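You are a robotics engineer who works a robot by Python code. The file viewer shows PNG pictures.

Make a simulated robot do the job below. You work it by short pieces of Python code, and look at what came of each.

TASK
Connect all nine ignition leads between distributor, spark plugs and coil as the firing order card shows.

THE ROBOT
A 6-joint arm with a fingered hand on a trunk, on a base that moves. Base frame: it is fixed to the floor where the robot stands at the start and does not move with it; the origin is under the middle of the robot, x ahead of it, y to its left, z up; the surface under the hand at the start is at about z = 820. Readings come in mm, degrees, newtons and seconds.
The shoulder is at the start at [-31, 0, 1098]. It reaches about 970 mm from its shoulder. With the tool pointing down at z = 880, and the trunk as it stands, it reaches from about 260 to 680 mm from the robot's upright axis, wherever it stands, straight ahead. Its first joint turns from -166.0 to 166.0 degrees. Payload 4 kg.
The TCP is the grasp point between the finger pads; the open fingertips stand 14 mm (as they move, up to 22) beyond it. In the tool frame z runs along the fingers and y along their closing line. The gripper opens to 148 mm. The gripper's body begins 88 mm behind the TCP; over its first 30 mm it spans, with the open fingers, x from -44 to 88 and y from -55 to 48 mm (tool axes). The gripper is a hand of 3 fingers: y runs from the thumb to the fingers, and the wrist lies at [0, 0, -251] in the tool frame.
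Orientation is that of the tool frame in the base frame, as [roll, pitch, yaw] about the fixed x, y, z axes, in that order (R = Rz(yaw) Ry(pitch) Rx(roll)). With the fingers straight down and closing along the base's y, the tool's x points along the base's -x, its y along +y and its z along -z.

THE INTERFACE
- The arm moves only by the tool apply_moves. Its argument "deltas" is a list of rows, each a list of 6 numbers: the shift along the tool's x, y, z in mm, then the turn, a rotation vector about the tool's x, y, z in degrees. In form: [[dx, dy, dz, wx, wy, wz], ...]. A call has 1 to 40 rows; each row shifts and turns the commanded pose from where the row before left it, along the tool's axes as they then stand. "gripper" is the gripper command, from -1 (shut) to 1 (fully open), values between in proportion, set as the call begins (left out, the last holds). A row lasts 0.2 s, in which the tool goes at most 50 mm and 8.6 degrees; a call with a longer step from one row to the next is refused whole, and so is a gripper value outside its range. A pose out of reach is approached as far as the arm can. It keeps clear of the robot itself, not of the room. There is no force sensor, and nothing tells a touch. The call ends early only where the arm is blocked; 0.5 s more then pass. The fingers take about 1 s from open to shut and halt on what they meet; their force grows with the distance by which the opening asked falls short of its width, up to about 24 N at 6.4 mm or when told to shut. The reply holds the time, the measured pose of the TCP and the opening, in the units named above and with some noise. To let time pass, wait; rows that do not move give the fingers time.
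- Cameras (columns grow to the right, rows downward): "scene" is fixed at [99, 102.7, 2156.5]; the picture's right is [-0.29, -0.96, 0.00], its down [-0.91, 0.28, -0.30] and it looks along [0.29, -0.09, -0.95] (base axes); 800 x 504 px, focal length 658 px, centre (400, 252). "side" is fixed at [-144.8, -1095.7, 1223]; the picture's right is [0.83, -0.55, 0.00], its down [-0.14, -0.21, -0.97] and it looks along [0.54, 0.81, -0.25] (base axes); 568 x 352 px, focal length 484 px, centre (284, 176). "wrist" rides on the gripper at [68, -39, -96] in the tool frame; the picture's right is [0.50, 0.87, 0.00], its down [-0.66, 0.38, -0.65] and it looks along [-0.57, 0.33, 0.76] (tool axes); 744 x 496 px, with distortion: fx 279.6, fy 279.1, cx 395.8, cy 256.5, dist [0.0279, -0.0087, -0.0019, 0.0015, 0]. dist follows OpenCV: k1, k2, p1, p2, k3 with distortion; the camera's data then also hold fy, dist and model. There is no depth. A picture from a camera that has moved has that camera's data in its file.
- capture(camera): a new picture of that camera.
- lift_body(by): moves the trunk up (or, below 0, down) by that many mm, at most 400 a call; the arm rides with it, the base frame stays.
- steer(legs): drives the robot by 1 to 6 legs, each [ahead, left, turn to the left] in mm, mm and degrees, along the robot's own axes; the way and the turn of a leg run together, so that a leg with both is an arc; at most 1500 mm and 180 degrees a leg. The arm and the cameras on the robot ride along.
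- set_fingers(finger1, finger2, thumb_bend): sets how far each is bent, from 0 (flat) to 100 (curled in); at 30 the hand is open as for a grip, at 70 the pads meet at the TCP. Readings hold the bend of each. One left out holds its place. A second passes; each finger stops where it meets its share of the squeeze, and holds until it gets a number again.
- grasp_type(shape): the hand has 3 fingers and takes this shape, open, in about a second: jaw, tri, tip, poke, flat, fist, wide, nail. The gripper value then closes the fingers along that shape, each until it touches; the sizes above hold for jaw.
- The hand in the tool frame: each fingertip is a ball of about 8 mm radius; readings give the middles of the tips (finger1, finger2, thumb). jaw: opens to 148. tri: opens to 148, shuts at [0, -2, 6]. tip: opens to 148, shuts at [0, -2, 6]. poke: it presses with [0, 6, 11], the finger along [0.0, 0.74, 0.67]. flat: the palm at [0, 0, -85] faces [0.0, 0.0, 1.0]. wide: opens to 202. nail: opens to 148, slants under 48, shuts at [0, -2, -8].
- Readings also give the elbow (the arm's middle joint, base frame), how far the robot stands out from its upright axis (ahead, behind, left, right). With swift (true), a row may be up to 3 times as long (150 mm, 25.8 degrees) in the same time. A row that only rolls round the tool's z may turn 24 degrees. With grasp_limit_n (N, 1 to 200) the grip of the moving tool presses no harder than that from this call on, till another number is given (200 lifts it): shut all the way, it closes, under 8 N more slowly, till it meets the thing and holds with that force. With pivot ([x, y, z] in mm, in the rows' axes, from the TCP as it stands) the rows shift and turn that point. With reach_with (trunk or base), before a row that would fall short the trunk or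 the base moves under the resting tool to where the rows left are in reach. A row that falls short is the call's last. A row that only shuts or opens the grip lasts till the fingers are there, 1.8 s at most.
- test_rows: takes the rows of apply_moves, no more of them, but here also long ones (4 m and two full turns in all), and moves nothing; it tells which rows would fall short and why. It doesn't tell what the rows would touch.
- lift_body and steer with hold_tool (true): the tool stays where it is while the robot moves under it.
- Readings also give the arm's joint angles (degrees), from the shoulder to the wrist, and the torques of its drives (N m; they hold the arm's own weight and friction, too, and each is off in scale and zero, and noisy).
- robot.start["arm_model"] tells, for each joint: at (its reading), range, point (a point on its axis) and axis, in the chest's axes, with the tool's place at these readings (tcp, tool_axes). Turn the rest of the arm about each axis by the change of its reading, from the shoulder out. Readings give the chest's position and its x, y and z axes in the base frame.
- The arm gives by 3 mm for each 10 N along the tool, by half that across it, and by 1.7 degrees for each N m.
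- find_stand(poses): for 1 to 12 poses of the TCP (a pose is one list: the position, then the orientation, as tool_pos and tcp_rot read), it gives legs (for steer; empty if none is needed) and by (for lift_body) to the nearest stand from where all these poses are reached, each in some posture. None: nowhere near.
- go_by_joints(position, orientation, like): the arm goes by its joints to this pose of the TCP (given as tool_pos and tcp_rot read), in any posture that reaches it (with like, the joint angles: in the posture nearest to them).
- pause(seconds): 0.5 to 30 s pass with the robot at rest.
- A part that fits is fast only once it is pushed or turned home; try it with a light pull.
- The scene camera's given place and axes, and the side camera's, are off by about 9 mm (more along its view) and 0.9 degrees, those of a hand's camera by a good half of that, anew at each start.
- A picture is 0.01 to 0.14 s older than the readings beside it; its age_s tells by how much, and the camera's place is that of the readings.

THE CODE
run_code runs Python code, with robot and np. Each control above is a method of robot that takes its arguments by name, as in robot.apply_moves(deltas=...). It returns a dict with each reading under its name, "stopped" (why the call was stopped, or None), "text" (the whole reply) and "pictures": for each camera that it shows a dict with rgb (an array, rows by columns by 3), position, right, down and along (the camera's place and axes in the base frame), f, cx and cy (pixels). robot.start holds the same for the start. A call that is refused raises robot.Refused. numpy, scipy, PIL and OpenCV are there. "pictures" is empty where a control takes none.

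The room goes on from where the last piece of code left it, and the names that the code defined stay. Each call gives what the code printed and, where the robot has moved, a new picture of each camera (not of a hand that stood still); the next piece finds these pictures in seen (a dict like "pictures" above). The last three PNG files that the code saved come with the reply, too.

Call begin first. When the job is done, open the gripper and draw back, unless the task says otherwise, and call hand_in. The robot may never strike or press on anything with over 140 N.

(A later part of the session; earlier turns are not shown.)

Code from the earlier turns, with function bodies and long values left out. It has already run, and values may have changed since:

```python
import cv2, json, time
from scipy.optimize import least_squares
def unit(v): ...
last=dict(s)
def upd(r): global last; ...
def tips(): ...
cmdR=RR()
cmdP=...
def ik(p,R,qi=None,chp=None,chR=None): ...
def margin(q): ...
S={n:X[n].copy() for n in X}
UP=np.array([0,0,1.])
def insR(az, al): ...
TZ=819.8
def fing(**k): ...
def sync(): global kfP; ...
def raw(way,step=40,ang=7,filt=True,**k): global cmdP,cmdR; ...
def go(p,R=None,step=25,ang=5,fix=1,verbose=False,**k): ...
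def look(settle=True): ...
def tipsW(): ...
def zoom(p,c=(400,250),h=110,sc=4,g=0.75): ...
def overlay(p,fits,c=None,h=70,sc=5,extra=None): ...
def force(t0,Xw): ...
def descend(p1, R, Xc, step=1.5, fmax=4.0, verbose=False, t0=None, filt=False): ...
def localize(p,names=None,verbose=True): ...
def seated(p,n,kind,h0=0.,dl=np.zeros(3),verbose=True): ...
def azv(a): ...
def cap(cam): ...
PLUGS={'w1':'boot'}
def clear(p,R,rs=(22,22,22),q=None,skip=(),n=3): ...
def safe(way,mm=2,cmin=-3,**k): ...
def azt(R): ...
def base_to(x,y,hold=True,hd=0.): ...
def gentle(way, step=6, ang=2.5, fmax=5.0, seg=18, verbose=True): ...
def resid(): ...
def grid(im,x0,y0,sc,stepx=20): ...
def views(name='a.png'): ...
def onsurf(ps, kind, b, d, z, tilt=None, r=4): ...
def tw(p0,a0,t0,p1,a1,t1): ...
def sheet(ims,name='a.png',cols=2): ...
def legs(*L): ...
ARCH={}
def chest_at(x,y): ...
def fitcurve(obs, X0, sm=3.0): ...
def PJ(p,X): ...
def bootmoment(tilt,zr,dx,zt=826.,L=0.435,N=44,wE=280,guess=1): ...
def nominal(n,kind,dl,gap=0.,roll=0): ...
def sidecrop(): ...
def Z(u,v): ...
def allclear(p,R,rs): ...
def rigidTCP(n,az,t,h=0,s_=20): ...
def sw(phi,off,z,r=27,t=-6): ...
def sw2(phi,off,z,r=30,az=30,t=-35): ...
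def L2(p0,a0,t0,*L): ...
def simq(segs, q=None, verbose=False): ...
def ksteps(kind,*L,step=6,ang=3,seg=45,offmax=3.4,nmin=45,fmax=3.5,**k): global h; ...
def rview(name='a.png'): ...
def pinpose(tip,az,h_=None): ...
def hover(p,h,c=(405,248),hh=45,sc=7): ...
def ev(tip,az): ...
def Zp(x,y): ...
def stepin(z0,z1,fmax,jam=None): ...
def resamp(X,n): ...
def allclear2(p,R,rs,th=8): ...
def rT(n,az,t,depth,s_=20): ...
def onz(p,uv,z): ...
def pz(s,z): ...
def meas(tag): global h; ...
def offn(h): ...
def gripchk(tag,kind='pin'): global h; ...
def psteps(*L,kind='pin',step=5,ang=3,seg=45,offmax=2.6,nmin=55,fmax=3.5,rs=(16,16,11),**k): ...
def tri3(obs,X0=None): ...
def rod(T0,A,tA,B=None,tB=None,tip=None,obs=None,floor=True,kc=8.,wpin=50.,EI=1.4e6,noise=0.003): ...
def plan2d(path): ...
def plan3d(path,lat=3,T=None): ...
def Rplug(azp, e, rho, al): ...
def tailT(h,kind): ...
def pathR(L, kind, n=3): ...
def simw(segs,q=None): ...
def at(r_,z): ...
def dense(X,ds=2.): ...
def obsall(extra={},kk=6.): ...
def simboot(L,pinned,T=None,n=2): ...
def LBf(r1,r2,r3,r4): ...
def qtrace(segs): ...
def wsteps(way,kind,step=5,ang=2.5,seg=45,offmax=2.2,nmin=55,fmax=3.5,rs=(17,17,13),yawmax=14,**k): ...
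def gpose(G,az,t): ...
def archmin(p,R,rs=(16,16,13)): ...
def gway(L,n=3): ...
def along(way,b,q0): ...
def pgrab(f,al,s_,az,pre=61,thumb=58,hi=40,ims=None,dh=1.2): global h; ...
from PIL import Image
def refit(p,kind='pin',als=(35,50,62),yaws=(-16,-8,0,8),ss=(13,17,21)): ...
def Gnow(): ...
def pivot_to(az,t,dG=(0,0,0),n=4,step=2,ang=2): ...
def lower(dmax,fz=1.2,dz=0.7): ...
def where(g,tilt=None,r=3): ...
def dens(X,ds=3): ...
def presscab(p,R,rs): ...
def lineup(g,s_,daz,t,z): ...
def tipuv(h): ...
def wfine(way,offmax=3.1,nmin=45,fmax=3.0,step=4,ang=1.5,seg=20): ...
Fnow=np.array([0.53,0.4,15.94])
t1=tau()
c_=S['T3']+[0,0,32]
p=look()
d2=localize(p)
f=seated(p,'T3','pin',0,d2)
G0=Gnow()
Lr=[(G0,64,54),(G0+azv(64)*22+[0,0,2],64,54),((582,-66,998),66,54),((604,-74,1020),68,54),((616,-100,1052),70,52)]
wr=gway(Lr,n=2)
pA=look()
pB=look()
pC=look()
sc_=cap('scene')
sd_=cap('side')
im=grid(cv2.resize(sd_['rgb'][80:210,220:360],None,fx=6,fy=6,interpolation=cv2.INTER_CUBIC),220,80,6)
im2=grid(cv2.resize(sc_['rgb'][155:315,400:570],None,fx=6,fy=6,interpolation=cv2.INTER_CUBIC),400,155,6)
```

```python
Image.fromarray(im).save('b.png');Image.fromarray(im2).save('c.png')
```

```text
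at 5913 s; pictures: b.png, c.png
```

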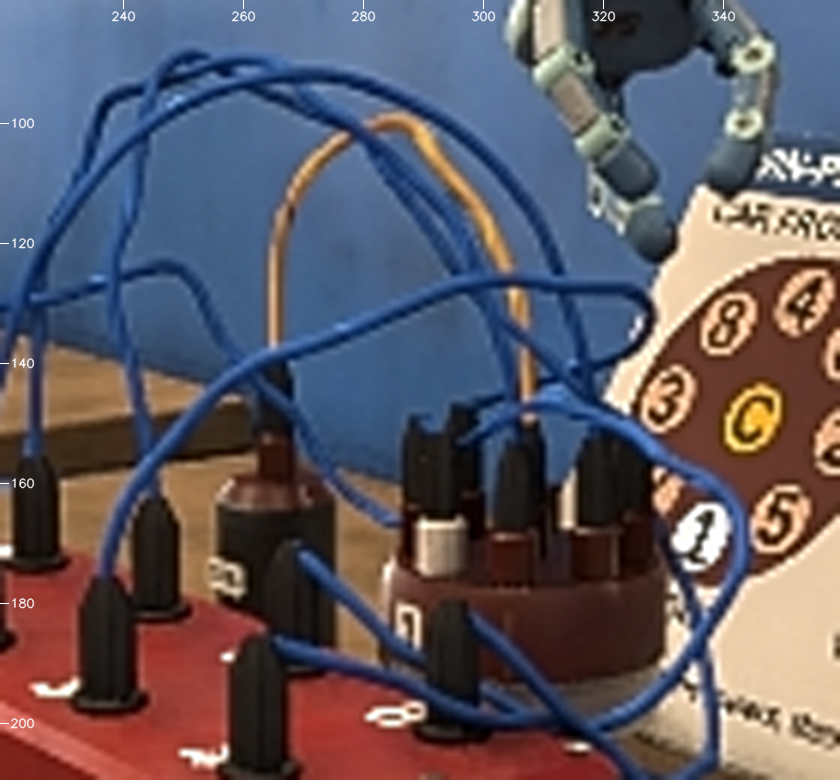

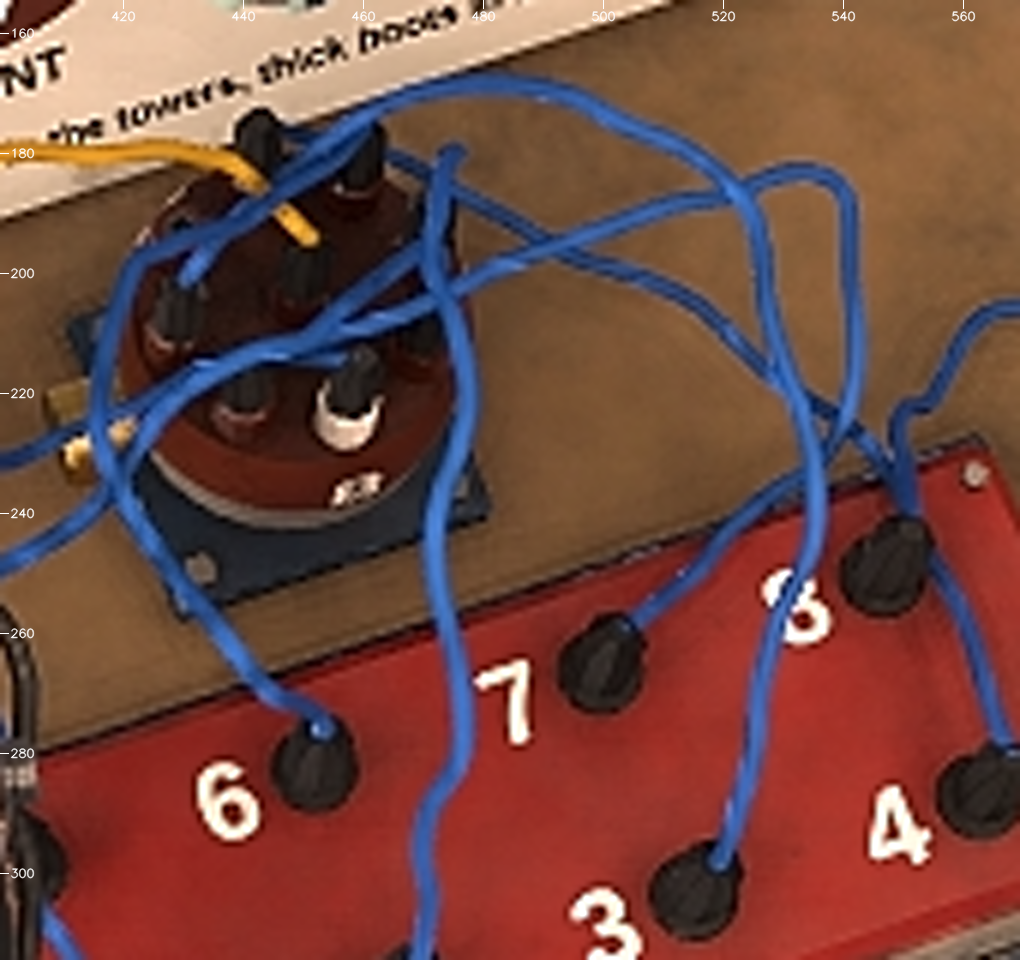

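```python
sdu=[(237,175),(240,165),(246,156),(253,146),(262,139),(276,134),(290,129),(302,126.5),(314,127),(324,128),(328,131),(325,137),(317,140),(308,143),(299,147)]
scu=[(519.5,299),(524,283),(527,266),(532,253),(535.5,239),(533,223),(528,211),(526,196),(523,186),(513,179),(502,174),(492,169.5),(480,168.5),(468,171),(458,177),(448,184),(438,191),(433,197),(430,202)]
pCu=[(228,250),(250,242),(280,233),(310,224),(370,215),(390,224),(410,238),(424,255),(423,272)]
pBu=[(368,228),(390,220),(420,212),(440,211)]
pAu=[(376,252),(395,243),(420,234),(465,212),(485,207),(505,213),(515,226),(506,300),(506,330),(500,360),(488,376),(472,384),(445,390),(420,380)]
X0=np.array([[324,-197,969],[335,-210,1000],[365,-225,1025],[400,-250,1040],[440,-265,1050],[480,-268,1052],[520,-258,1048],[552,-235,1040],[575,-205,1028],[582,-170,1015],[575,-135,1005],[562,-112,997],[550,-94,991]],float)
C3=fitcurve([(sd_,sdu,0.7),(sc_,scu,1.),(pC,pCu,0.4),(pB,pBu,0.4),(pA,pAu,0.3)],X0,sm=6.);print(C3.round(0));ARCH['3']=C3
for k in ('6','Y','4','2'): print(k,ARCH[k].round(0).tolist())
```

```text
[[ 324. -197.  972.]
 [ 346. -205. 1028.]
 [ 351. -201. 1083.]
 [ 355. -197. 1135.]
 [ 374. -219. 1101.]
 [ 400. -238. 1066.]
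 [ 446. -245. 1069.]
 [ 491. -252. 1068.]
 [ 531. -235. 1058.]
 [ 563. -208. 1041.]
 [ 578. -173. 1021.]
 [ 567. -133. 1006.]
 [ 550.  -93.  991.]]
6 [[400.0, -95.0, 969.0], [403.0, -85.0, 997.0], [406.0, -75.0, 1024.0], [411.0, -65.0, 1051.0], [421.0, -55.0, 1077.0], [435.0, -47.0, 1102.0], [451.0, -41.0, 1125.0], [474.0, -41.0, 1141.0], [498.0, -49.0, 1128.0], [519.0, -61.0, 1112.0], [536.0, -76.0, 1094.0], [550.0, -92.0, 1074.0], [560.0, -109.0, 1053.0], [569.0, -127.0, 1031.0], [576.0, -147.0, 1010.0], [582.0, -166.0, 989.0]]
Y [[544.0, 51.0, 991.0], [544.0, 50.0, 1012.0], [544.0, 47.0, 1034.0], [545.0, 40.0, 1054.0], [546.0, 27.0, 1071.0], [549.0, 11.0, 1086.0], [553.0, -6.0, 1098.0], [557.0, -24.0, 1108.0], [560.0, -43.0, 1101.0], [561.0, -61.0, 1089.0], [562.0, -77.0, 1075.0], [563.0, -93.0, 1061.0], [563.0, -107.0, 1045.0], [561.0, -119.0, 1027.0], [557.0, -130.0, 1009.0], [552.0, -139.0, 990.0]]
4 [[330.0, -298.0, 968.0], [362.0, -306.0, 955.0], [394.0, -310.0, 941.0], [426.0, -314.0, 926.0], [456.0, -315.0, 911.0], [482.0, -300.0, 894.0], [510.0, -288.0, 882.0], [537.0, -272.0, 876.0], [555.0, -246.0, 873.0], [573.0, -223.0, 891.0], [586.0, -202.0, 914.0], [592.0, -180.0, 939.0], [595.0, -158.0, 965.0], [597.0, -136.0, 991.0]]
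2 [[320.0, -97.0, 969.0], [326.0, -97.0, 998.0], [334.0, -98.0, 1027.0], [343.0, -102.0, 1055.0], [355.0, -107.0, 1081.0], [373.0, -111.0, 1104.0], [396.0, -117.0, 1122.0], [421.0, -127.0, 1135.0], [448.0, -136.0, 1138.0], [475.0, -143.0, 1131.0], [500.0, -151.0, 1118.0], [520.0, -159.0, 1099.0], [537.0, -167.0, 1075.0], [547.0, -174.0, 1049.0], [553.0, -179.0, 1020.0], [555.0, -183.0, 991.0]]
at 5913 s; pictures: none, as the robot has not moved
```

```python
C3[1:5]=[[332,-203,1005],[345,-212,1030],[360,-222,1046],[378,-230,1056]];ARCH['3']=C3
q_now=np.array(last['joint angles'],float)
for t in (40,46,52,57):
    for az in (45,50,55,60,65):
        out=[]
        cl={}
        for s_ in (40,30,20,10):
            pp,R=gpose(S['T8']+[0,0,s_],az,t)
            for d_,k,nm in clear(pp,R,(16,16,17),None,('towers','plug T8'),6):
                if k not in cl or d_<cl[k][0]: cl[k]=(d_,k,nm)
        pp,R=gpose(S['T8']+[0,0,30],az,t)
        for by in (60,130,200):
            c1,cR_=chest_at(-11,by);q,e=ik(pp,R,q_now,c1,cR_);out.append(round(margin(q)-(99 if e>1 else 0)))
        print(t,az,sorted(cl.values())[:3],archmin(pp,R,(16,16,17)),out)
```

```text
40 45 [(0.3, 'plug T4', 'finger'), (2.3, 'plug T3', 'finger'), (8.9, 'cap', 'finger')] (8, '3', 'f2') [9, -91, -87]
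40 50 [(0.2, 'plug T3', 'finger'), (2.4, 'plug T4', 'finger'), (8.9, 'cap', 'finger')] (7, '3', 'f2') [17, 17, -87]
40 55 [(-1.9, 'plug T3', 'finger'), (4.5, 'plug T4', 'finger'), (8.9, 'cap', 'finger')] (5, '3', 'f2') [22, 24, 23]
40 60 [(-3.8, 'plug T3', 'finger'), (6.3, 'plug T4', 'finger'), (8.9, 'cap', 'finger')] (3, '3', 'f2') [27, 30, 30]
40 65 [(-5.5, 'plug T3', 'finger'), (7.9, 'plug T4', 'finger'), (8.8, 'cap', 'finger')] (2, '3', 'f2') [32, 35, 36]
46 45 [(1.9, 'plug T4', 'finger'), (3.8, 'plug T3', 'finger'), (6.9, 'cap', 'finger')] (9, '3', 'f2') [-95, -93, -90]
46 50 [(1.8, 'plug T3', 'finger'), (3.9, 'plug T4', 'finger'), (6.9, 'cap', 'finger')] (7, '3', 'f2') [7, -91, -87]
46 55 [(-0.4, 'plug T3', 'finger'), (5.7, 'plug T4', 'finger'), (6.9, 'cap', 'finger')] (6, '3', 'f2') [16, 18, 15]
46 60 [(-2.5, 'plug T3', 'finger'), (6.9, 'cap', 'finger'), (7.2, 'plug T4', 'finger')] (4, '3', 'f2') [22, 25, 26]
46 65 [(-4.4, 'plug T3', 'finger'), (6.9, 'cap', 'finger'), (8.6, 'plug T4', 'finger')] (3, '3', 'f2') [28, 31, 33]
52 45 [(-1.6, 'card', 'cam'), (3.2, 'plug T4', 'finger'), (4.9, 'plug T3', 'finger')] (9, '4', 'f1') [-99, -96, -92]
52 50 [(0.8, 'card', 'cam'), (3.1, 'plug T3', 'finger'), (5.0, 'plug T4', 'finger')] (8, '3', 'f2') [-94, -93, -89]
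52 55 [(1.2, 'plug T3', 'finger'), (4.1, 'card', 'cam'), (5.1, 'cap', 'finger')] (7, '3', 'f2') [9, 11, -86]
52 60 [(-1.0, 'plug T3', 'finger'), (5.1, 'cap', 'finger'), (7.8, 'plug T4', 'finger')] (5, '3', 'f2') [17, 20, 22]
52 65 [(-3.1, 'plug T3', 'finger'), (5.0, 'cap', 'finger'), (8.9, 'plug T4', 'finger')] (4, '3', 'f2') [23, 27, 29]
57 45 [(-8.2, 'card', 'cam'), (3.0, 'cap', 'finger'), (4.1, 'plug T4', 'finger')] (10, '3', 'f2') [-101, -98, -94]
57 50 [(-5.8, 'card', 'cam'), (3.0, 'cap', 'finger'), (4.0, 'plug T3', 'finger')] (9, '3', 'f2') [-97, -95, -91]
57 55 [(-2.3, 'card', 'cam'), (2.1, 'plug T3', 'finger'), (2.9, 'cap', 'finger')] (7, '3', 'f2') [-100, -90, -87]
57 60 [(0.2, 'plug T3', 'finger'), (2.0, 'card', 'cam'), (2.9, 'cap', 'finger')] (6, '3', 'f2') [12, 16, 17]
57 65 [(-2.0, 'plug T3', 'finger'), (2.8, 'cap', 'finger'), (7.2, 'card', 'cam')] (4, '3', 'f2') [19, 23, 26]
at 5913 s; pictures: none, as the robot has not moved
```

```python
wb=gway([(Gnow(),72,48),((610,-220,1105),66,40),((590,-300,1105),50,22),((545,-380,1090),50,5)],n=3)
P8=np.array([548,-610,930.])
wc=legs((np.array([540,-480,1040.]),80,0),(P8+[0,0,40],130,0),(P8,155,0)) 
pE,RE=wb[-1]
wc=tw(pE,50,5,np.array([535,-480,1040.]),80,0)+tw(np.array([535,-480,1040.]),80,0,P8+[0,0,40],130,0)+tw(P8+[0,0,40],130,0,P8,155,0)+[(P8-[0,0,95],insR(155,0))]
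for b1 in (-57,-100):
  for b2 in (-260,-300,-340):
    print(b1,b2,simw([((-14,b1),wb),((-14,b2),wc)]))
print([archmin(w[0],w[1],(21,21,27)) for w in wb+wc[:4]])
```

```text
-57 -260 [(14, 13, [28, 46, 0, 52, -3, 79, 103]), (37, 11, [31, 67, 0, 56, 3, 54, -8])]
-57 -300 [(14, 13, [28, 46, 0, 52, -3, 79, 103]), (37, 11, [28, 63, 0, 64, 3, 49, -5])]
-57 -340 [(14, 13, [28, 46, 0, 52, -3, 79, 103]), (38, 12, [25, 60, 0, 70, 2, 46, -2])]
-100 -260 [(9, 12, [24, 42, 0, 60, -3, 76, 107]), (40, 11, [31, 67, 0, 56, 3, 54, -8])]
-100 -300 [(9, 12, [24, 42, 0, 60, -3, 76, 107]), (40, 11, [28, 63, 0, 64, 3, 49, -5])]
-100 -340 [(9, 12, [24, 42, 0, 60, -3, 76, 107]), (40, 12, [25, 60, 0, 70, 2, 46, -2])]
[(54, '2', 'f2'), (57, '2', 'f2'), (63, '3', 'th'), (63, '3', 'th'), (66, '3', 'f2'), (76, '3', 'f2'), (85, '3', 'f2'), (96, '3', 'f2'), (111, '7', 'th'), (139, '7', 'th'), (182, '7', 'th'), (212, '7', 'cam'), (186, '7', 'cam')]
at 5913 s; pictures: none, as the robot has not moved
```

```python
base_to(-14,-57)
print(safe(wb,rs=(21,21,27)))
print(gentle(wb,step=10,ang=3,seg=50,fmax=3.5))
base_to(-16,-290)
print(safe(wc[:-1],rs=(21,21,27)))
for w in wc[:-1]: go(*w,step=20,ang=5,fix=0)
go(cmdP,None,fix=1)
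p=look();Image.fromarray(grid(zoom(p,(400,240),170,3),230,70,3)).save('a.png');print(cmdP,azt(cmdR))
```

```text
base [-13.7, -66.6, 0.2] None []
{'q': [27.0, 45.0, 0.0, 53.0, -3.0, 79.0, 104.0], 'margin': 13.7, 'err': 0.0, 'jump': 12.6, 'clear': [(65.8, 'card', 'cam'), (68.2, 'plug T4', 'finger'), (73.0, 'plug T6', 'finger')]}
felt [0.2, 0.2, 0.4, 0.2, 0.7, 0.7, 0.7, 0.9, 0.4]
True
base [-15.3, -291.2, 0.3] None []
{'q': [30.0, 55.0, 0.0, 63.0, 2.0, 58.0, -6.0], 'margin': 46.8, 'err': 0.0, 'jump': 7.7, 'clear': [(96.2, 'table', 'finger'), (169.9, 'head', 'finger'), (173.1, 'plug w8', 'finger')]}
[ 548.08 -611.76  931.59] (np.float64(154.71895970701223), np.float64(0.10786232277540386))
at 5940 s; pictures: scene, wrist, side, a.png
```

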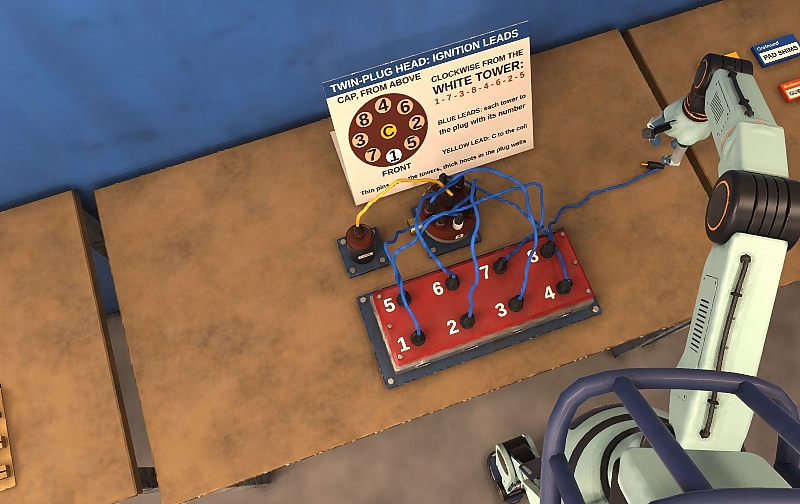

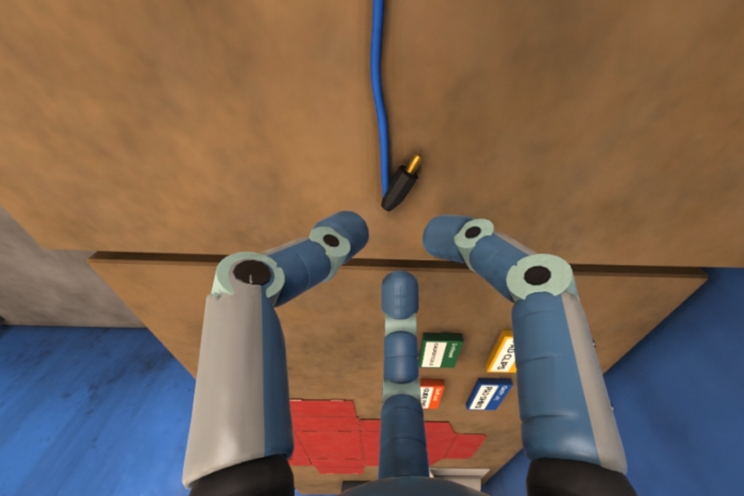

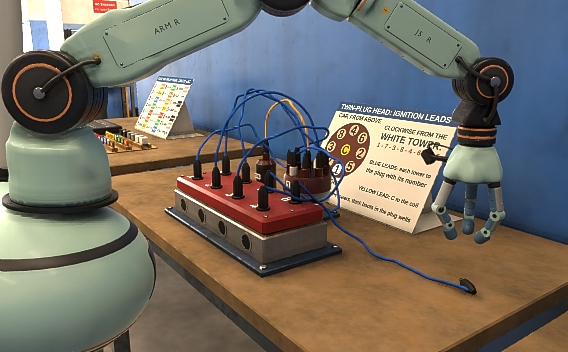

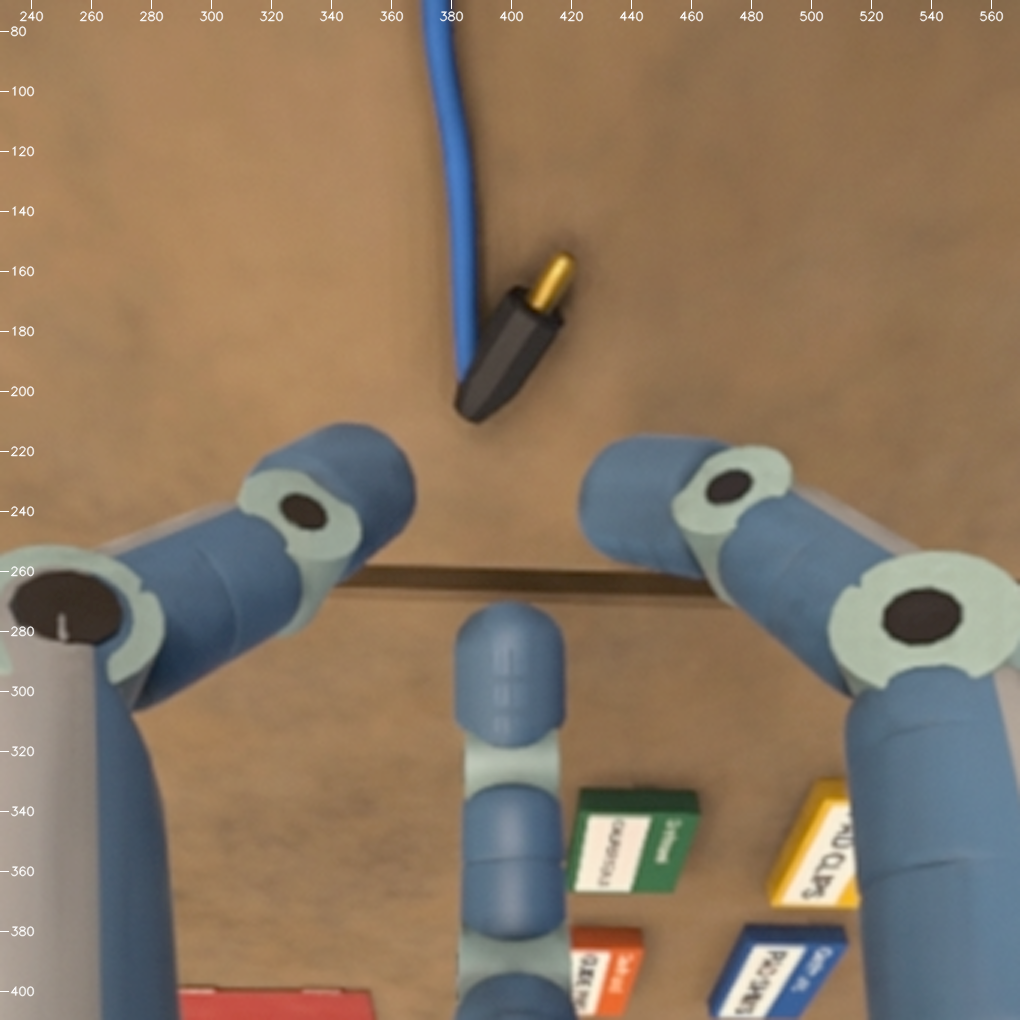

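```python
def onzw(p,uv,z):
    r=least_squares(lambda x:PJ(p,np.array([x[0],x[1],z]))[0]-np.array(uv),cmdP[:2]);return np.array([*r.x,z])
tipX=onzw(p,(418,156),TZ+7.5);tailX=onzw(p,(387,205),TZ+7.5);d_=unit(tipX-tailX);print(tipX,tailX)
g=onsurf(p,'pin',tipX-d_*14.3,d_,TZ,None,r=3)
cab=np.array([onzw(p,u,TZ+2.9) for u in [(385,190),(384,160),(383,130),(379,105),(375,80),(377,40),(379,2)]]);print(cab.round(0))
dP=unit(g['d']*[1,1,0]);eL=np.cross(UP,dP);print('cable in pin frame (s, left)',np.c_[(g['b']-cab)@dP,(cab-g['b'])@eL].round(1).tolist())
sheet([overlay(p,g,h=50,sc=7)],'a.png',1)
```

```text
[ 560.81 -599.26  827.3 ] [ 540.69 -641.64  827.3 ]
fit [ 556.47 -611.74  827.23] [ 0.46  0.89 -0.  ] az 62.3 tilt -0.3 roll 20 82 115 0.33
[[ 538. -631.  823.]
 [ 536. -606.  823.]
 [ 534. -585.  823.]
 [ 531. -569.  823.]
 [ 528. -556.  823.]
 [ 529. -536.  823.]
 [ 529. -520.  823.]]
cable in pin frame (s, left) [[25.2, 7.3], [4.3, 20.6], [-13.6, 32.0], [-25.7, 42.2], [-36.4, 51.3], [-54.1, 60.0], [-68.6, 67.0]]
at 5940 s; pictures: a.png
```

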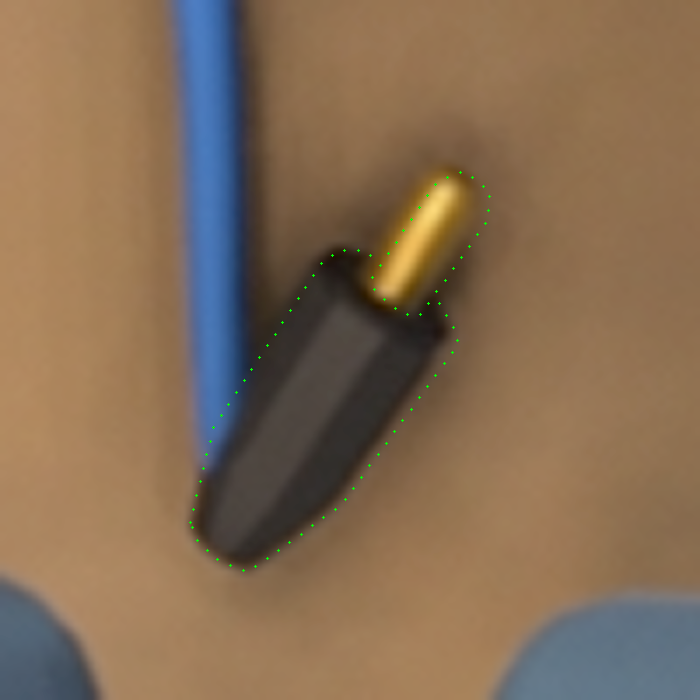

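```python
fing(finger1=46,finger2=46,thumb_bend=60);Tt=tips()[2].copy()
tail8=g['b']-dP*36;tail8[2]=TZ
def thpose(rho,ang,z,az,t=8):
    R=insR(az,t);return tail8+azv(ang)*rho+[0,0,z]-R@Tt,R
w0=thpose(52,80,40,153);print(safe([w0,thpose(52,80,12,153)],rs=(52,52,27)))
go(*w0,step=12,fix=1)
p=look();g=onsurf(p,'pin',g['b'],g['d'],TZ,0,r=3);dP=unit(g['d']*[1,1,0]);tail8=g['b']-dP*36;tail8[2]=TZ;a0=np.degrees(np.arctan2(dP[1],dP[0]))
im0=overlay(p,g,c=(400,230),h=100,sc=3)
go(*thpose(52,a0+17,20,153),step=4,fix=0);go(*thpose(52,a0+17,13,153),step=2,fix=0)
ok,F=descend(*thpose(52,a0+17,9.5,153),tail8+azv(a0+17)*52,step=0.8,fmax=1.8);print(ok,F,tipsW()[:,2]-TZ)
zt=tipsW()[2,2]-TZ+(0 if ok else 1.0)
for rho,da,az in ((46,10,150),(40,3,142),(35,-7,130),(33,-18,118)):
    raw([thpose(rho,a0+da,zt,az)],2,3,filt=False);print('%.1f'%resid(),end=' ')
p=look();sheet([im0,zoom(p,(400,230),100,3)],'a.png',2)
```

```text
bend [46.0, 46.0, 60.0] tips [[44.7, 26.6, 6.0], [-45.4, 26.2, 6.5], [0.1, -26.9, 6.4]]
{'q': [28.0, 61.0, 0.0, 67.0, 3.0, 40.0, -3.0], 'margin': 56.9, 'err': 0.0, 'jump': 5.5, 'clear': [(4.4, 'table', 'finger'), (162.0, 'head', 'cam'), (172.1, 'card', 'cam')]}
fit [ 555.45 -611.58  827.83] [0.47 0.88 0.03] az 62.0 tilt 1.6 roll 13 59 133 0.36
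True [0.22 0.06 0.4 ] [17.34 16.79  9.5 ]
0.9 0.5 0.4 0.6
at 5955 s; pictures: scene, wrist, side, a.png
```

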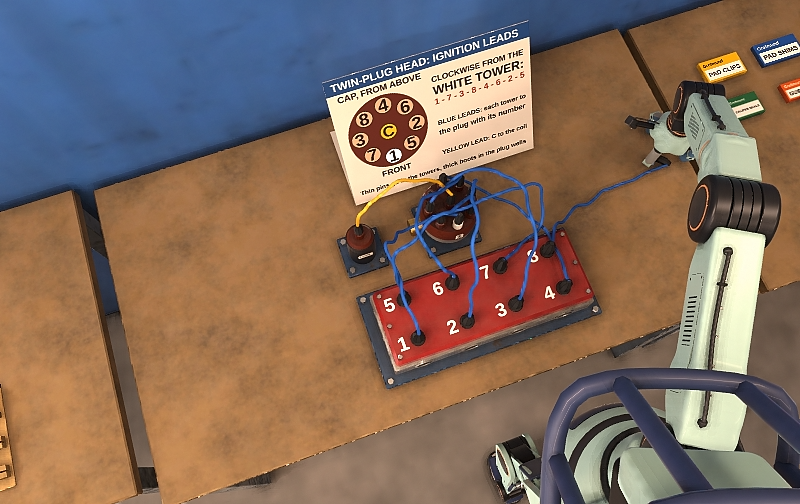

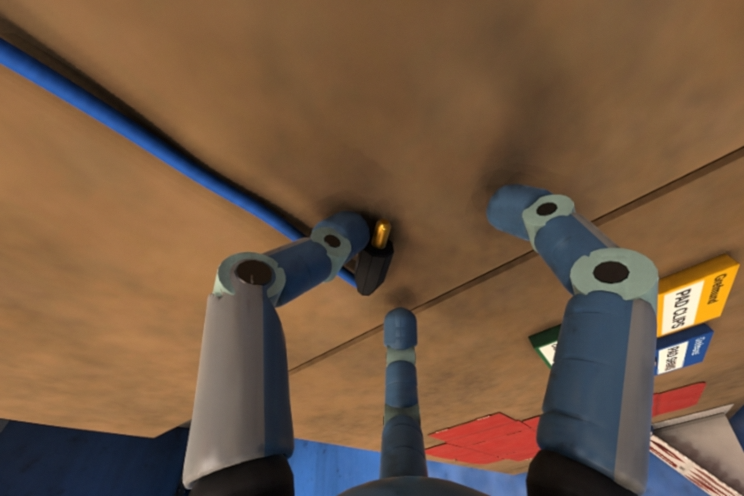

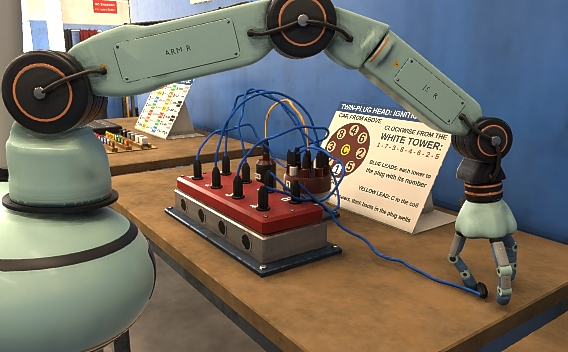

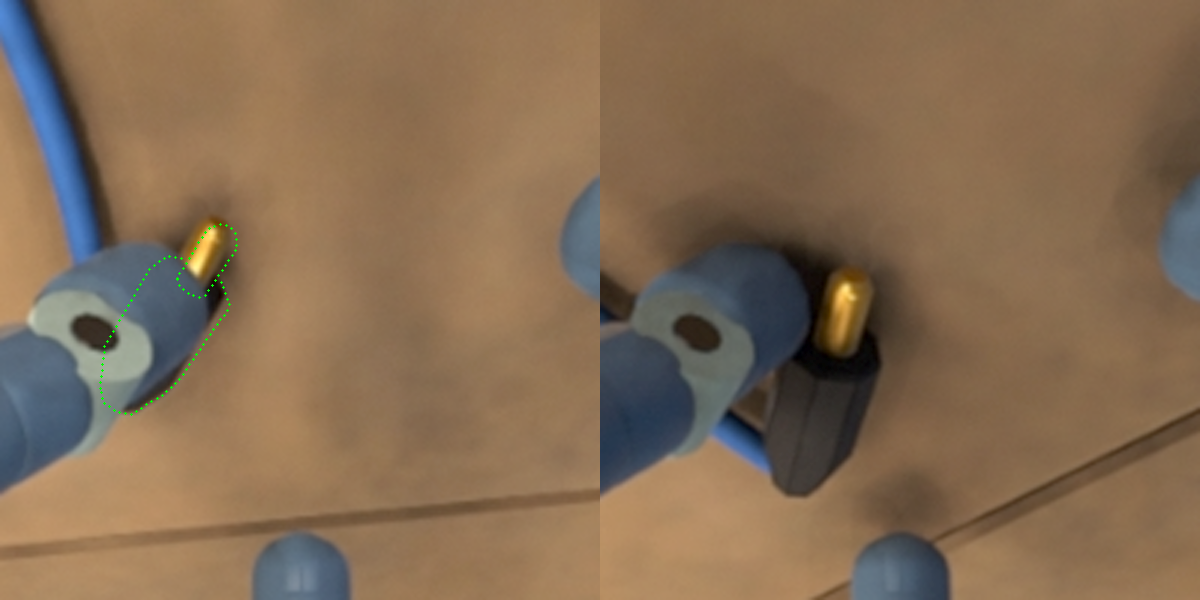

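```python
tipX=onzw(p,(383,222),TZ+7.5);tailX=onzw(p,(366,290),TZ+7.5);d_=unit(tipX-tailX);print(tipX,tailX)
g=onsurf(p,'pin',tipX-d_*14.3,d_,TZ,None,r=3)
cab=np.array([onzw(p,u,TZ+2.9) for u in [(350,279),(295,236),(250,206),(200,178),(100,113),(5,52)]]);print(cab.round(0))
dP=unit(g['d']*[1,1,0]);eL=np.cross(UP,dP);print('cable in pin frame (s, left)',np.c_[(g['b']-cab)@dP,(cab-g['b'])@eL].round(1).tolist())
print('thumb',(g['b']-tipsW()[2])@dP,(tipsW()[2]-g['b'])@eL)
sheet([overlay(p,g,h=60,sc=6)],'a.png',1)
```

```text
[ 577.17 -624.7   827.3 ] [ 541.73 -659.69  827.3 ]
fit [ 567.71 -634.2   827.67] [0.73 0.68 0.02] az 43.0 tilt 1.0 roll 11 110 150 0.33
[[ 538. -650.  823.]
 [ 537. -609.  823.]
 [ 535. -586.  823.]
 [ 531. -567.  823.]
 [ 499. -466.  823.]
 [ 508. -470.  823.]]
cable in pin frame (s, left) [[33.0, 8.8], [5.1, 39.2], [-8.9, 57.6], [-18.9, 74.2], [-64.4, 170.3], [-68.3, 160.2]]
thumb -5.105995760566692 13.346113676614275
at 5955 s; pictures: a.png
```

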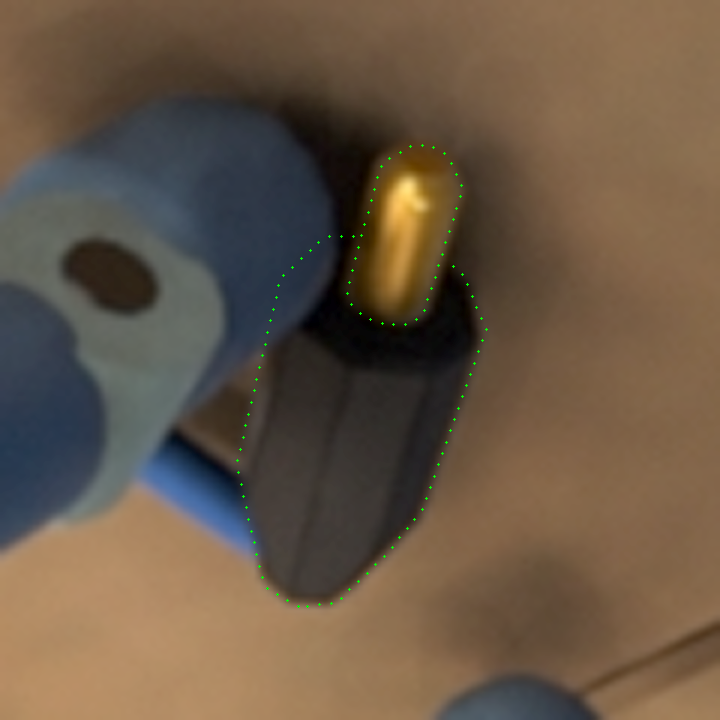

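```python
raw([(cmdP+eL*4+dP*2+[0,0,3],None),(cmdP+eL*4+dP*2+[0,0,22],None)],4,1)
fing(finger1=69.3,finger2=69.3,thumb_bend=57.5);T=tips()
def jawpose(g,s_=12):
    dP=unit(g['d']*[1,1,0]);Rv=insR(np.degrees(np.arctan2(dP[1],dP[0]))+90,0);cP=g['b']-dP*s_
    pp=cP-Rv@np.array([0,T[:2,1].mean()-15.5-1.5,6.]);pp[2]=TZ+9+6;return pp,Rv
pp,Rv=jawpose(g);go(pp+[0,0,22],Rv,step=5,ang=3,fix=0);go(pp+[0,0,17],Rv,step=3,fix=1)
p=look();g=onsurf(p,'pin',g['b'],g['d'],TZ,0,r=3);im0=overlay(p,g,c=(400,240),h=80,sc=4)
pp,Rv=jawpose(g)
go(pp+[0,0,10],Rv,step=2,fix=0);go(pp+[0,0,4],Rv,step=2,fix=0);lower(4.2,1.5)
raw([(cmdP+[0,0,0.5],None)],1,1,filt=False)
fing(thumb_bend=63)
p=look();g=onsurf(p,'pin',g['b']-Rv@[0,-1.5,0],g['d'],TZ,0,r=3)
print('pin centre in tool',cmdR.T@(g['b']-g['d']*12-cmdP),tips())
sheet([im0,overlay(p,g,c=(400,240),h=80,sc=4)],'a.png',2)
```

```text
bend [64.0, 64.0, 57.0] tips [[15.0, 8.9, 7.5], [-15.5, 8.1, 8.1], [0.4, -32.0, 6.8]]
fit [ 567.49 -634.85  827.57] [0.73 0.69 0.02] az 43.4 tilt 0.9 roll 5 122 159 0.28
0.7:0.5 1.4:0.8 2.1:2.3 tips h [11.9 11.7]
bend [68.0, 67.0, 63.0] tips [[8.6, 8.8, 6.4], [-10.0, 8.8, 6.0], [0.1, -18.6, 6.1]]
fit [ 561.18 -634.55  827.03] [ 0.61  0.79 -0.01] az 52.1 tilt -0.8 roll -5 57 164 0.34
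pin centre in tool [ -4.54 -11.34  10.69] [[  9.8   3.3   6.4]
 [ -8.2   5.3   8.4]
 [  0.1 -26.4   7.2]]
at 5968 s; pictures: scene, wrist, side, a.png
```

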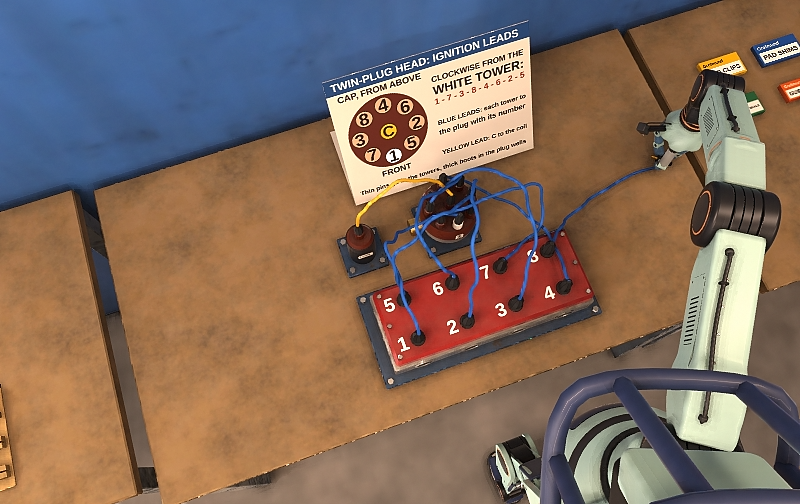

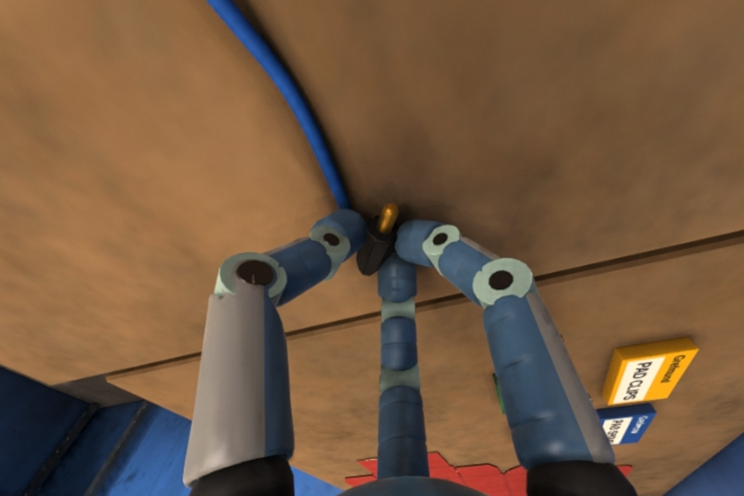

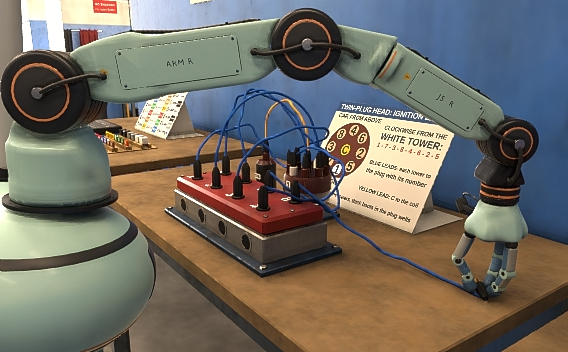

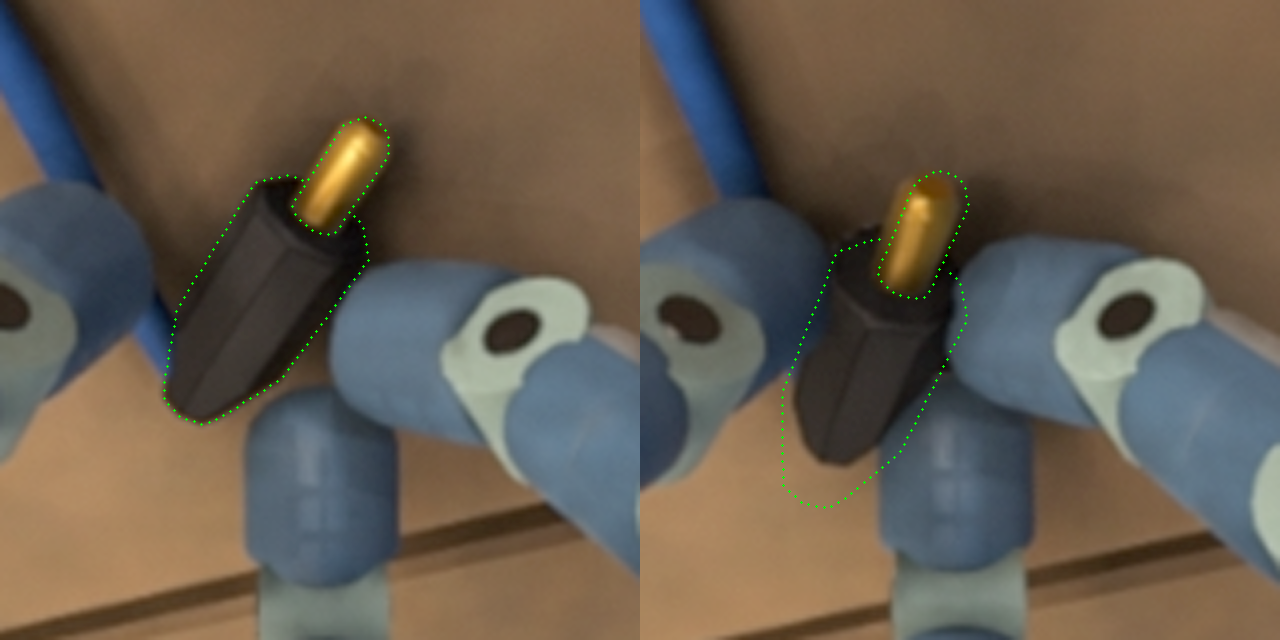

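```python
fing(thumb_bend=56.5)
raw([(cmdP+cmdR@[0,3,-1],None),(cmdP+cmdR@[0,3,-17],None)],3,1)
fing(finger1=69.3,finger2=69.3,thumb_bend=57);p=look();T=tips();print(T)
sheet([grid(zoom(p,(390,220),80,5),310,140,5)],'a.png',1)
```

```text
bend [69.0, 69.0, 55.0] tips [[9.0, 4.8, 5.8], [-9.9, 4.5, 6.6], [0.1, -36.2, 6.2]]
bend [69.0, 69.0, 55.0] tips [[9.0, 4.8, 5.8], [-9.9, 4.5, 6.6], [-0.1, -34.0, 5.5]]
[[  9.    4.8   5.8]
 [ -9.9   4.5   6.6]
 [ -0.1 -34.    5.5]]
at 5973 s; pictures: scene, wrist, side, a.png
```

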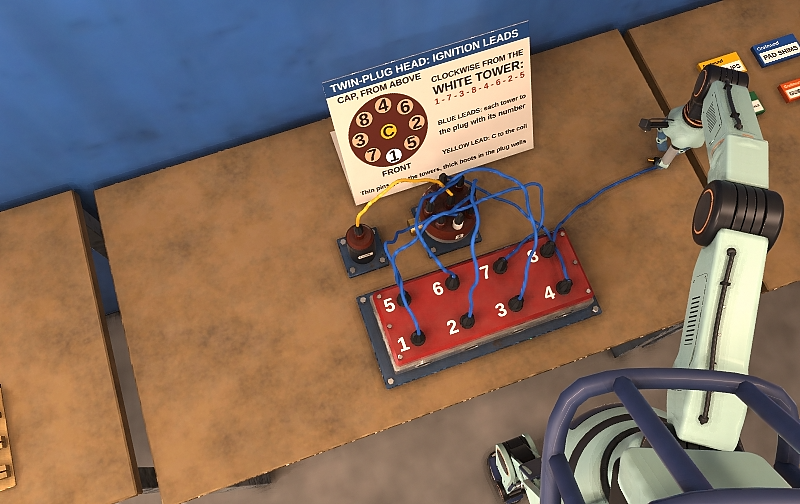

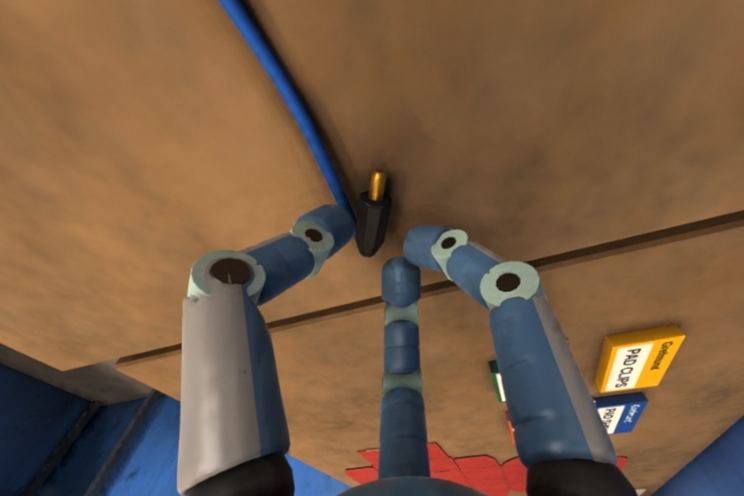

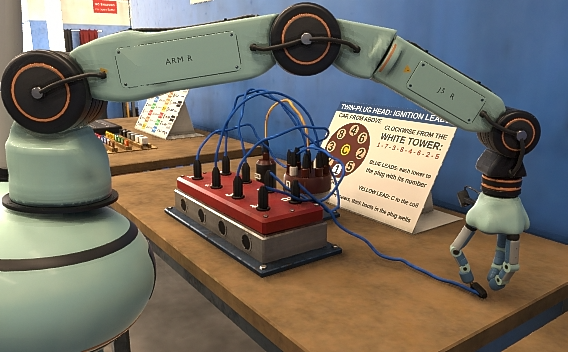

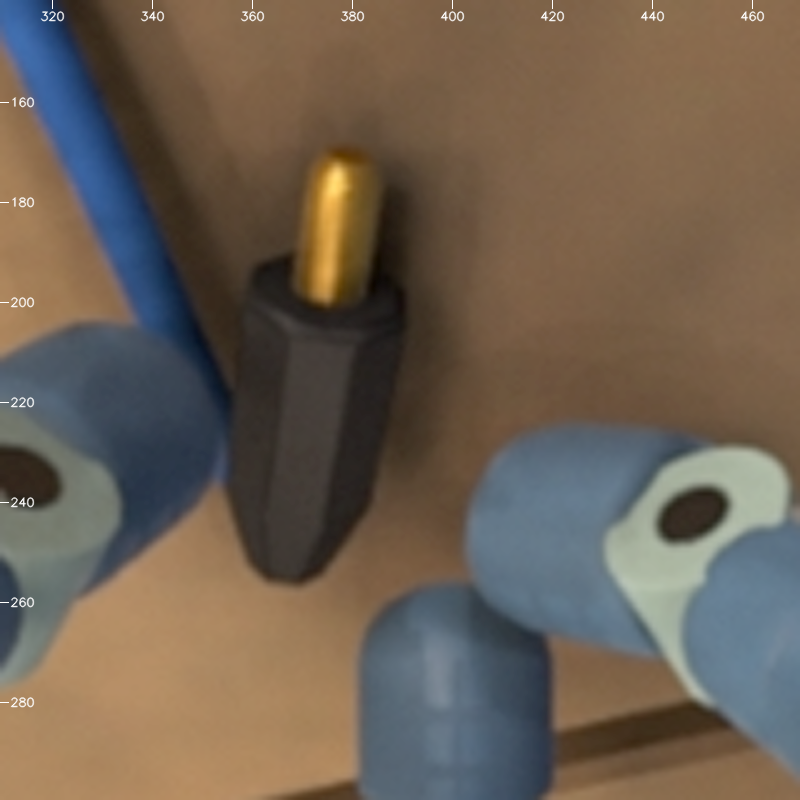

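```python
tipX=onzw(p,(378,171),TZ+7.5);tailX=onzw(p,(368,250),TZ+7.5);d_=unit(tipX-tailX);print(tipX,tailX)
g=onsurf(p,'pin',tipX-d_*14.3,d_,TZ,None,r=3)
cab=np.array([onzw(p,u,TZ+4) for u in [(352,220),(340,195),(315,145),(275,70),(232,3)]]);print(cab.round(0))
dP=unit(g['d']*[1,1,0]);eL=np.cross(UP,dP);print('cable in pin frame (s, left)',np.c_[(g['b']-cab)@dP,(cab-g['b'])@eL].round(1).tolist())
sheet([overlay(p,g,h=60,sc=6)],'a.png',1)
```

```text
[ 565.92 -615.1   827.3 ] [ 544.75 -658.9   827.3 ]
fit [ 560.98 -628.21  827.17] [0.49 0.87 0.  ] az 61.0 tilt 0.2 roll -8 113 160 0.33
[[ 543. -639.  824.]
 [ 542. -623.  824.]
 [ 542. -597.  824.]
 [ 540. -567.  824.]
 [ 520. -470.  824.]]
cable in pin frame (s, left) [[18.3, 10.9], [4.5, 18.7], [-18.2, 31.9], [-43.4, 47.6], [-118.9, 112.4]]
at 5973 s; pictures: a.png
```

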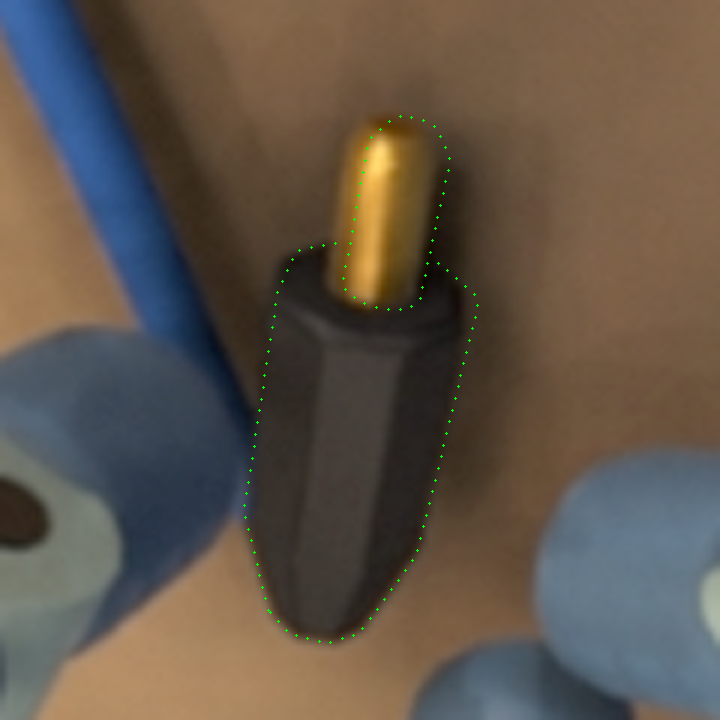

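```python
fing(thumb_bend=48);upd(robot.pause(seconds=0.5));F1=tips()[0].copy();print(tips())
def f1pose(g,dang,z,right=15.5,s_=30,sc=12,t=-10):
    dP=unit(g['d']*[1,1,0]);a0=np.degrees(np.arctan2(dP[1],dP[0]));C=g['b']-dP*sc;C[2]=TZ
    d2=azv(a0+dang);X=C-d2*(s_-sc)-np.cross(UP,d2)*right+[0,0,z];R=insR(a0+dang+90,t);return X-R@F1,R
go(*f1pose(g,0,30,18),step=5,ang=3,fix=1)
go(*f1pose(g,0,18,18),step=3,fix=0);go(*f1pose(g,0,13,18),step=2,fix=0)
ok,F=descend(*f1pose(g,0,9.8,18),g['b'],step=0.8,fmax=1.8);print(ok,F,tipsW()[:,2]-TZ)
zt=tipsW()[0,2]-TZ+(0 if ok else 1.0);p=look(False);im0=overlay(p,g,c=(400,230),h=90,sc=4)
for da in (0,-10,-20,-30,-40): raw([f1pose(g,da,zt,13.5)],2,3,filt=False);print('%.1f'%resid(),end=' ')
p=look();sheet([im0,grid(zoom(p,(400,230),90,4),310,140,4)],'a.png',2)
```

```text
bend [69.0, 69.0, 48.0] tips [[9.0, 4.8, 5.8], [-9.9, 4.5, 6.6], [-0.5, -47.7, 6.5]]
[[  9.    4.8   5.8]
 [ -9.9   4.5   6.6]
 [ -0.5 -47.7   6.5]]
['out of reach, approached as far as the arm can: row 7 (row 7: the arm is stretched; short by 3.0 mm and 2.0 degrees)']
Traceback (most recent call last):
  File "code623", line 5, in <module>
    go(*f1pose(g,0,30,18),step=5,ang=3,fix=1)
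    ~~^^^^^^^^^^^^^^^^^^^^^^^^^^^^^^^^^^^^^^^
  File "code17", line 34, in go
    if not raw([(p,R)],step,ang,**k): raise RuntimeError('move failed at %s q %s'%(P(),last['joint angles']))
                                      ^^^^^^^^^^^^^^^^^^^^^^^^^^^^^^^^^^^^^^^^^^^^^^^^^^^^^^^^^^^^^^^^^^^^^^^
RuntimeError: move failed at [ 554.8 -665.3  855.4] q [32.9, 88.0, 0.0, 8.1, 1.8, 88.3, -0.2]
at 5976 s; pictures: scene, wrist, side
```

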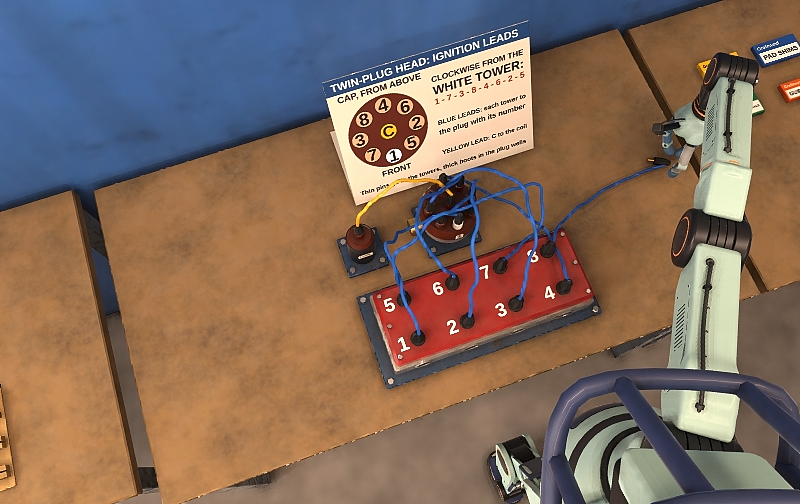

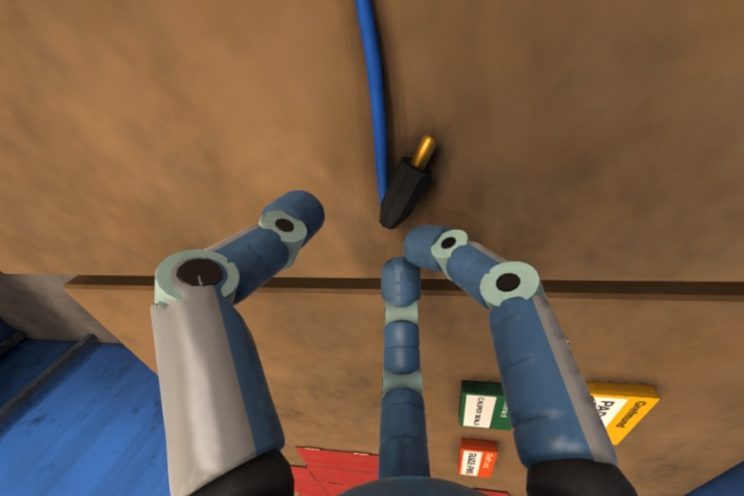

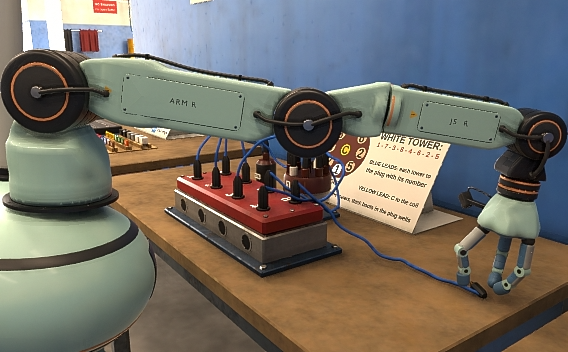

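```python
go(cmdP+[-8,8,25],insR(149,0),step=5,ang=2,fix=0)
base_to(-16,-400)
print(safe([f1pose(g,0,30,18),f1pose(g,0,10,18),f1pose(g,-40,10,13.5),f1pose(g,-80,10,13.5)],rs=(10,10,47)))
go(*f1pose(g,0,30,18),step=5,ang=3,fix=1)
p=look();g=onsurf(p,'pin',g['b'],g['d'],TZ,0,r=4);sheet([overlay(p,g,h=60,sc=6)],'a.png',1)
```

```text
base [-14.2, -398.4, -0.3] None []
{'q': [27.0, 58.0, 0.0, 77.0, 17.0, 44.0, 69.0], 'margin': 46.8, 'err': 0.0, 'jump': 22.4, 'clear': [(1.8, 'table', 'finger'), (218.0, 'card', 'cam'), (220.7, 'head', 'finger')]}
fit [ 562.16 -627.97  827.06] [ 0.49  0.87 -0.01] az 60.8 tilt -0.4 roll -13 121 184 0.26
at 5983 s; pictures: scene, wrist, side, a.png
```

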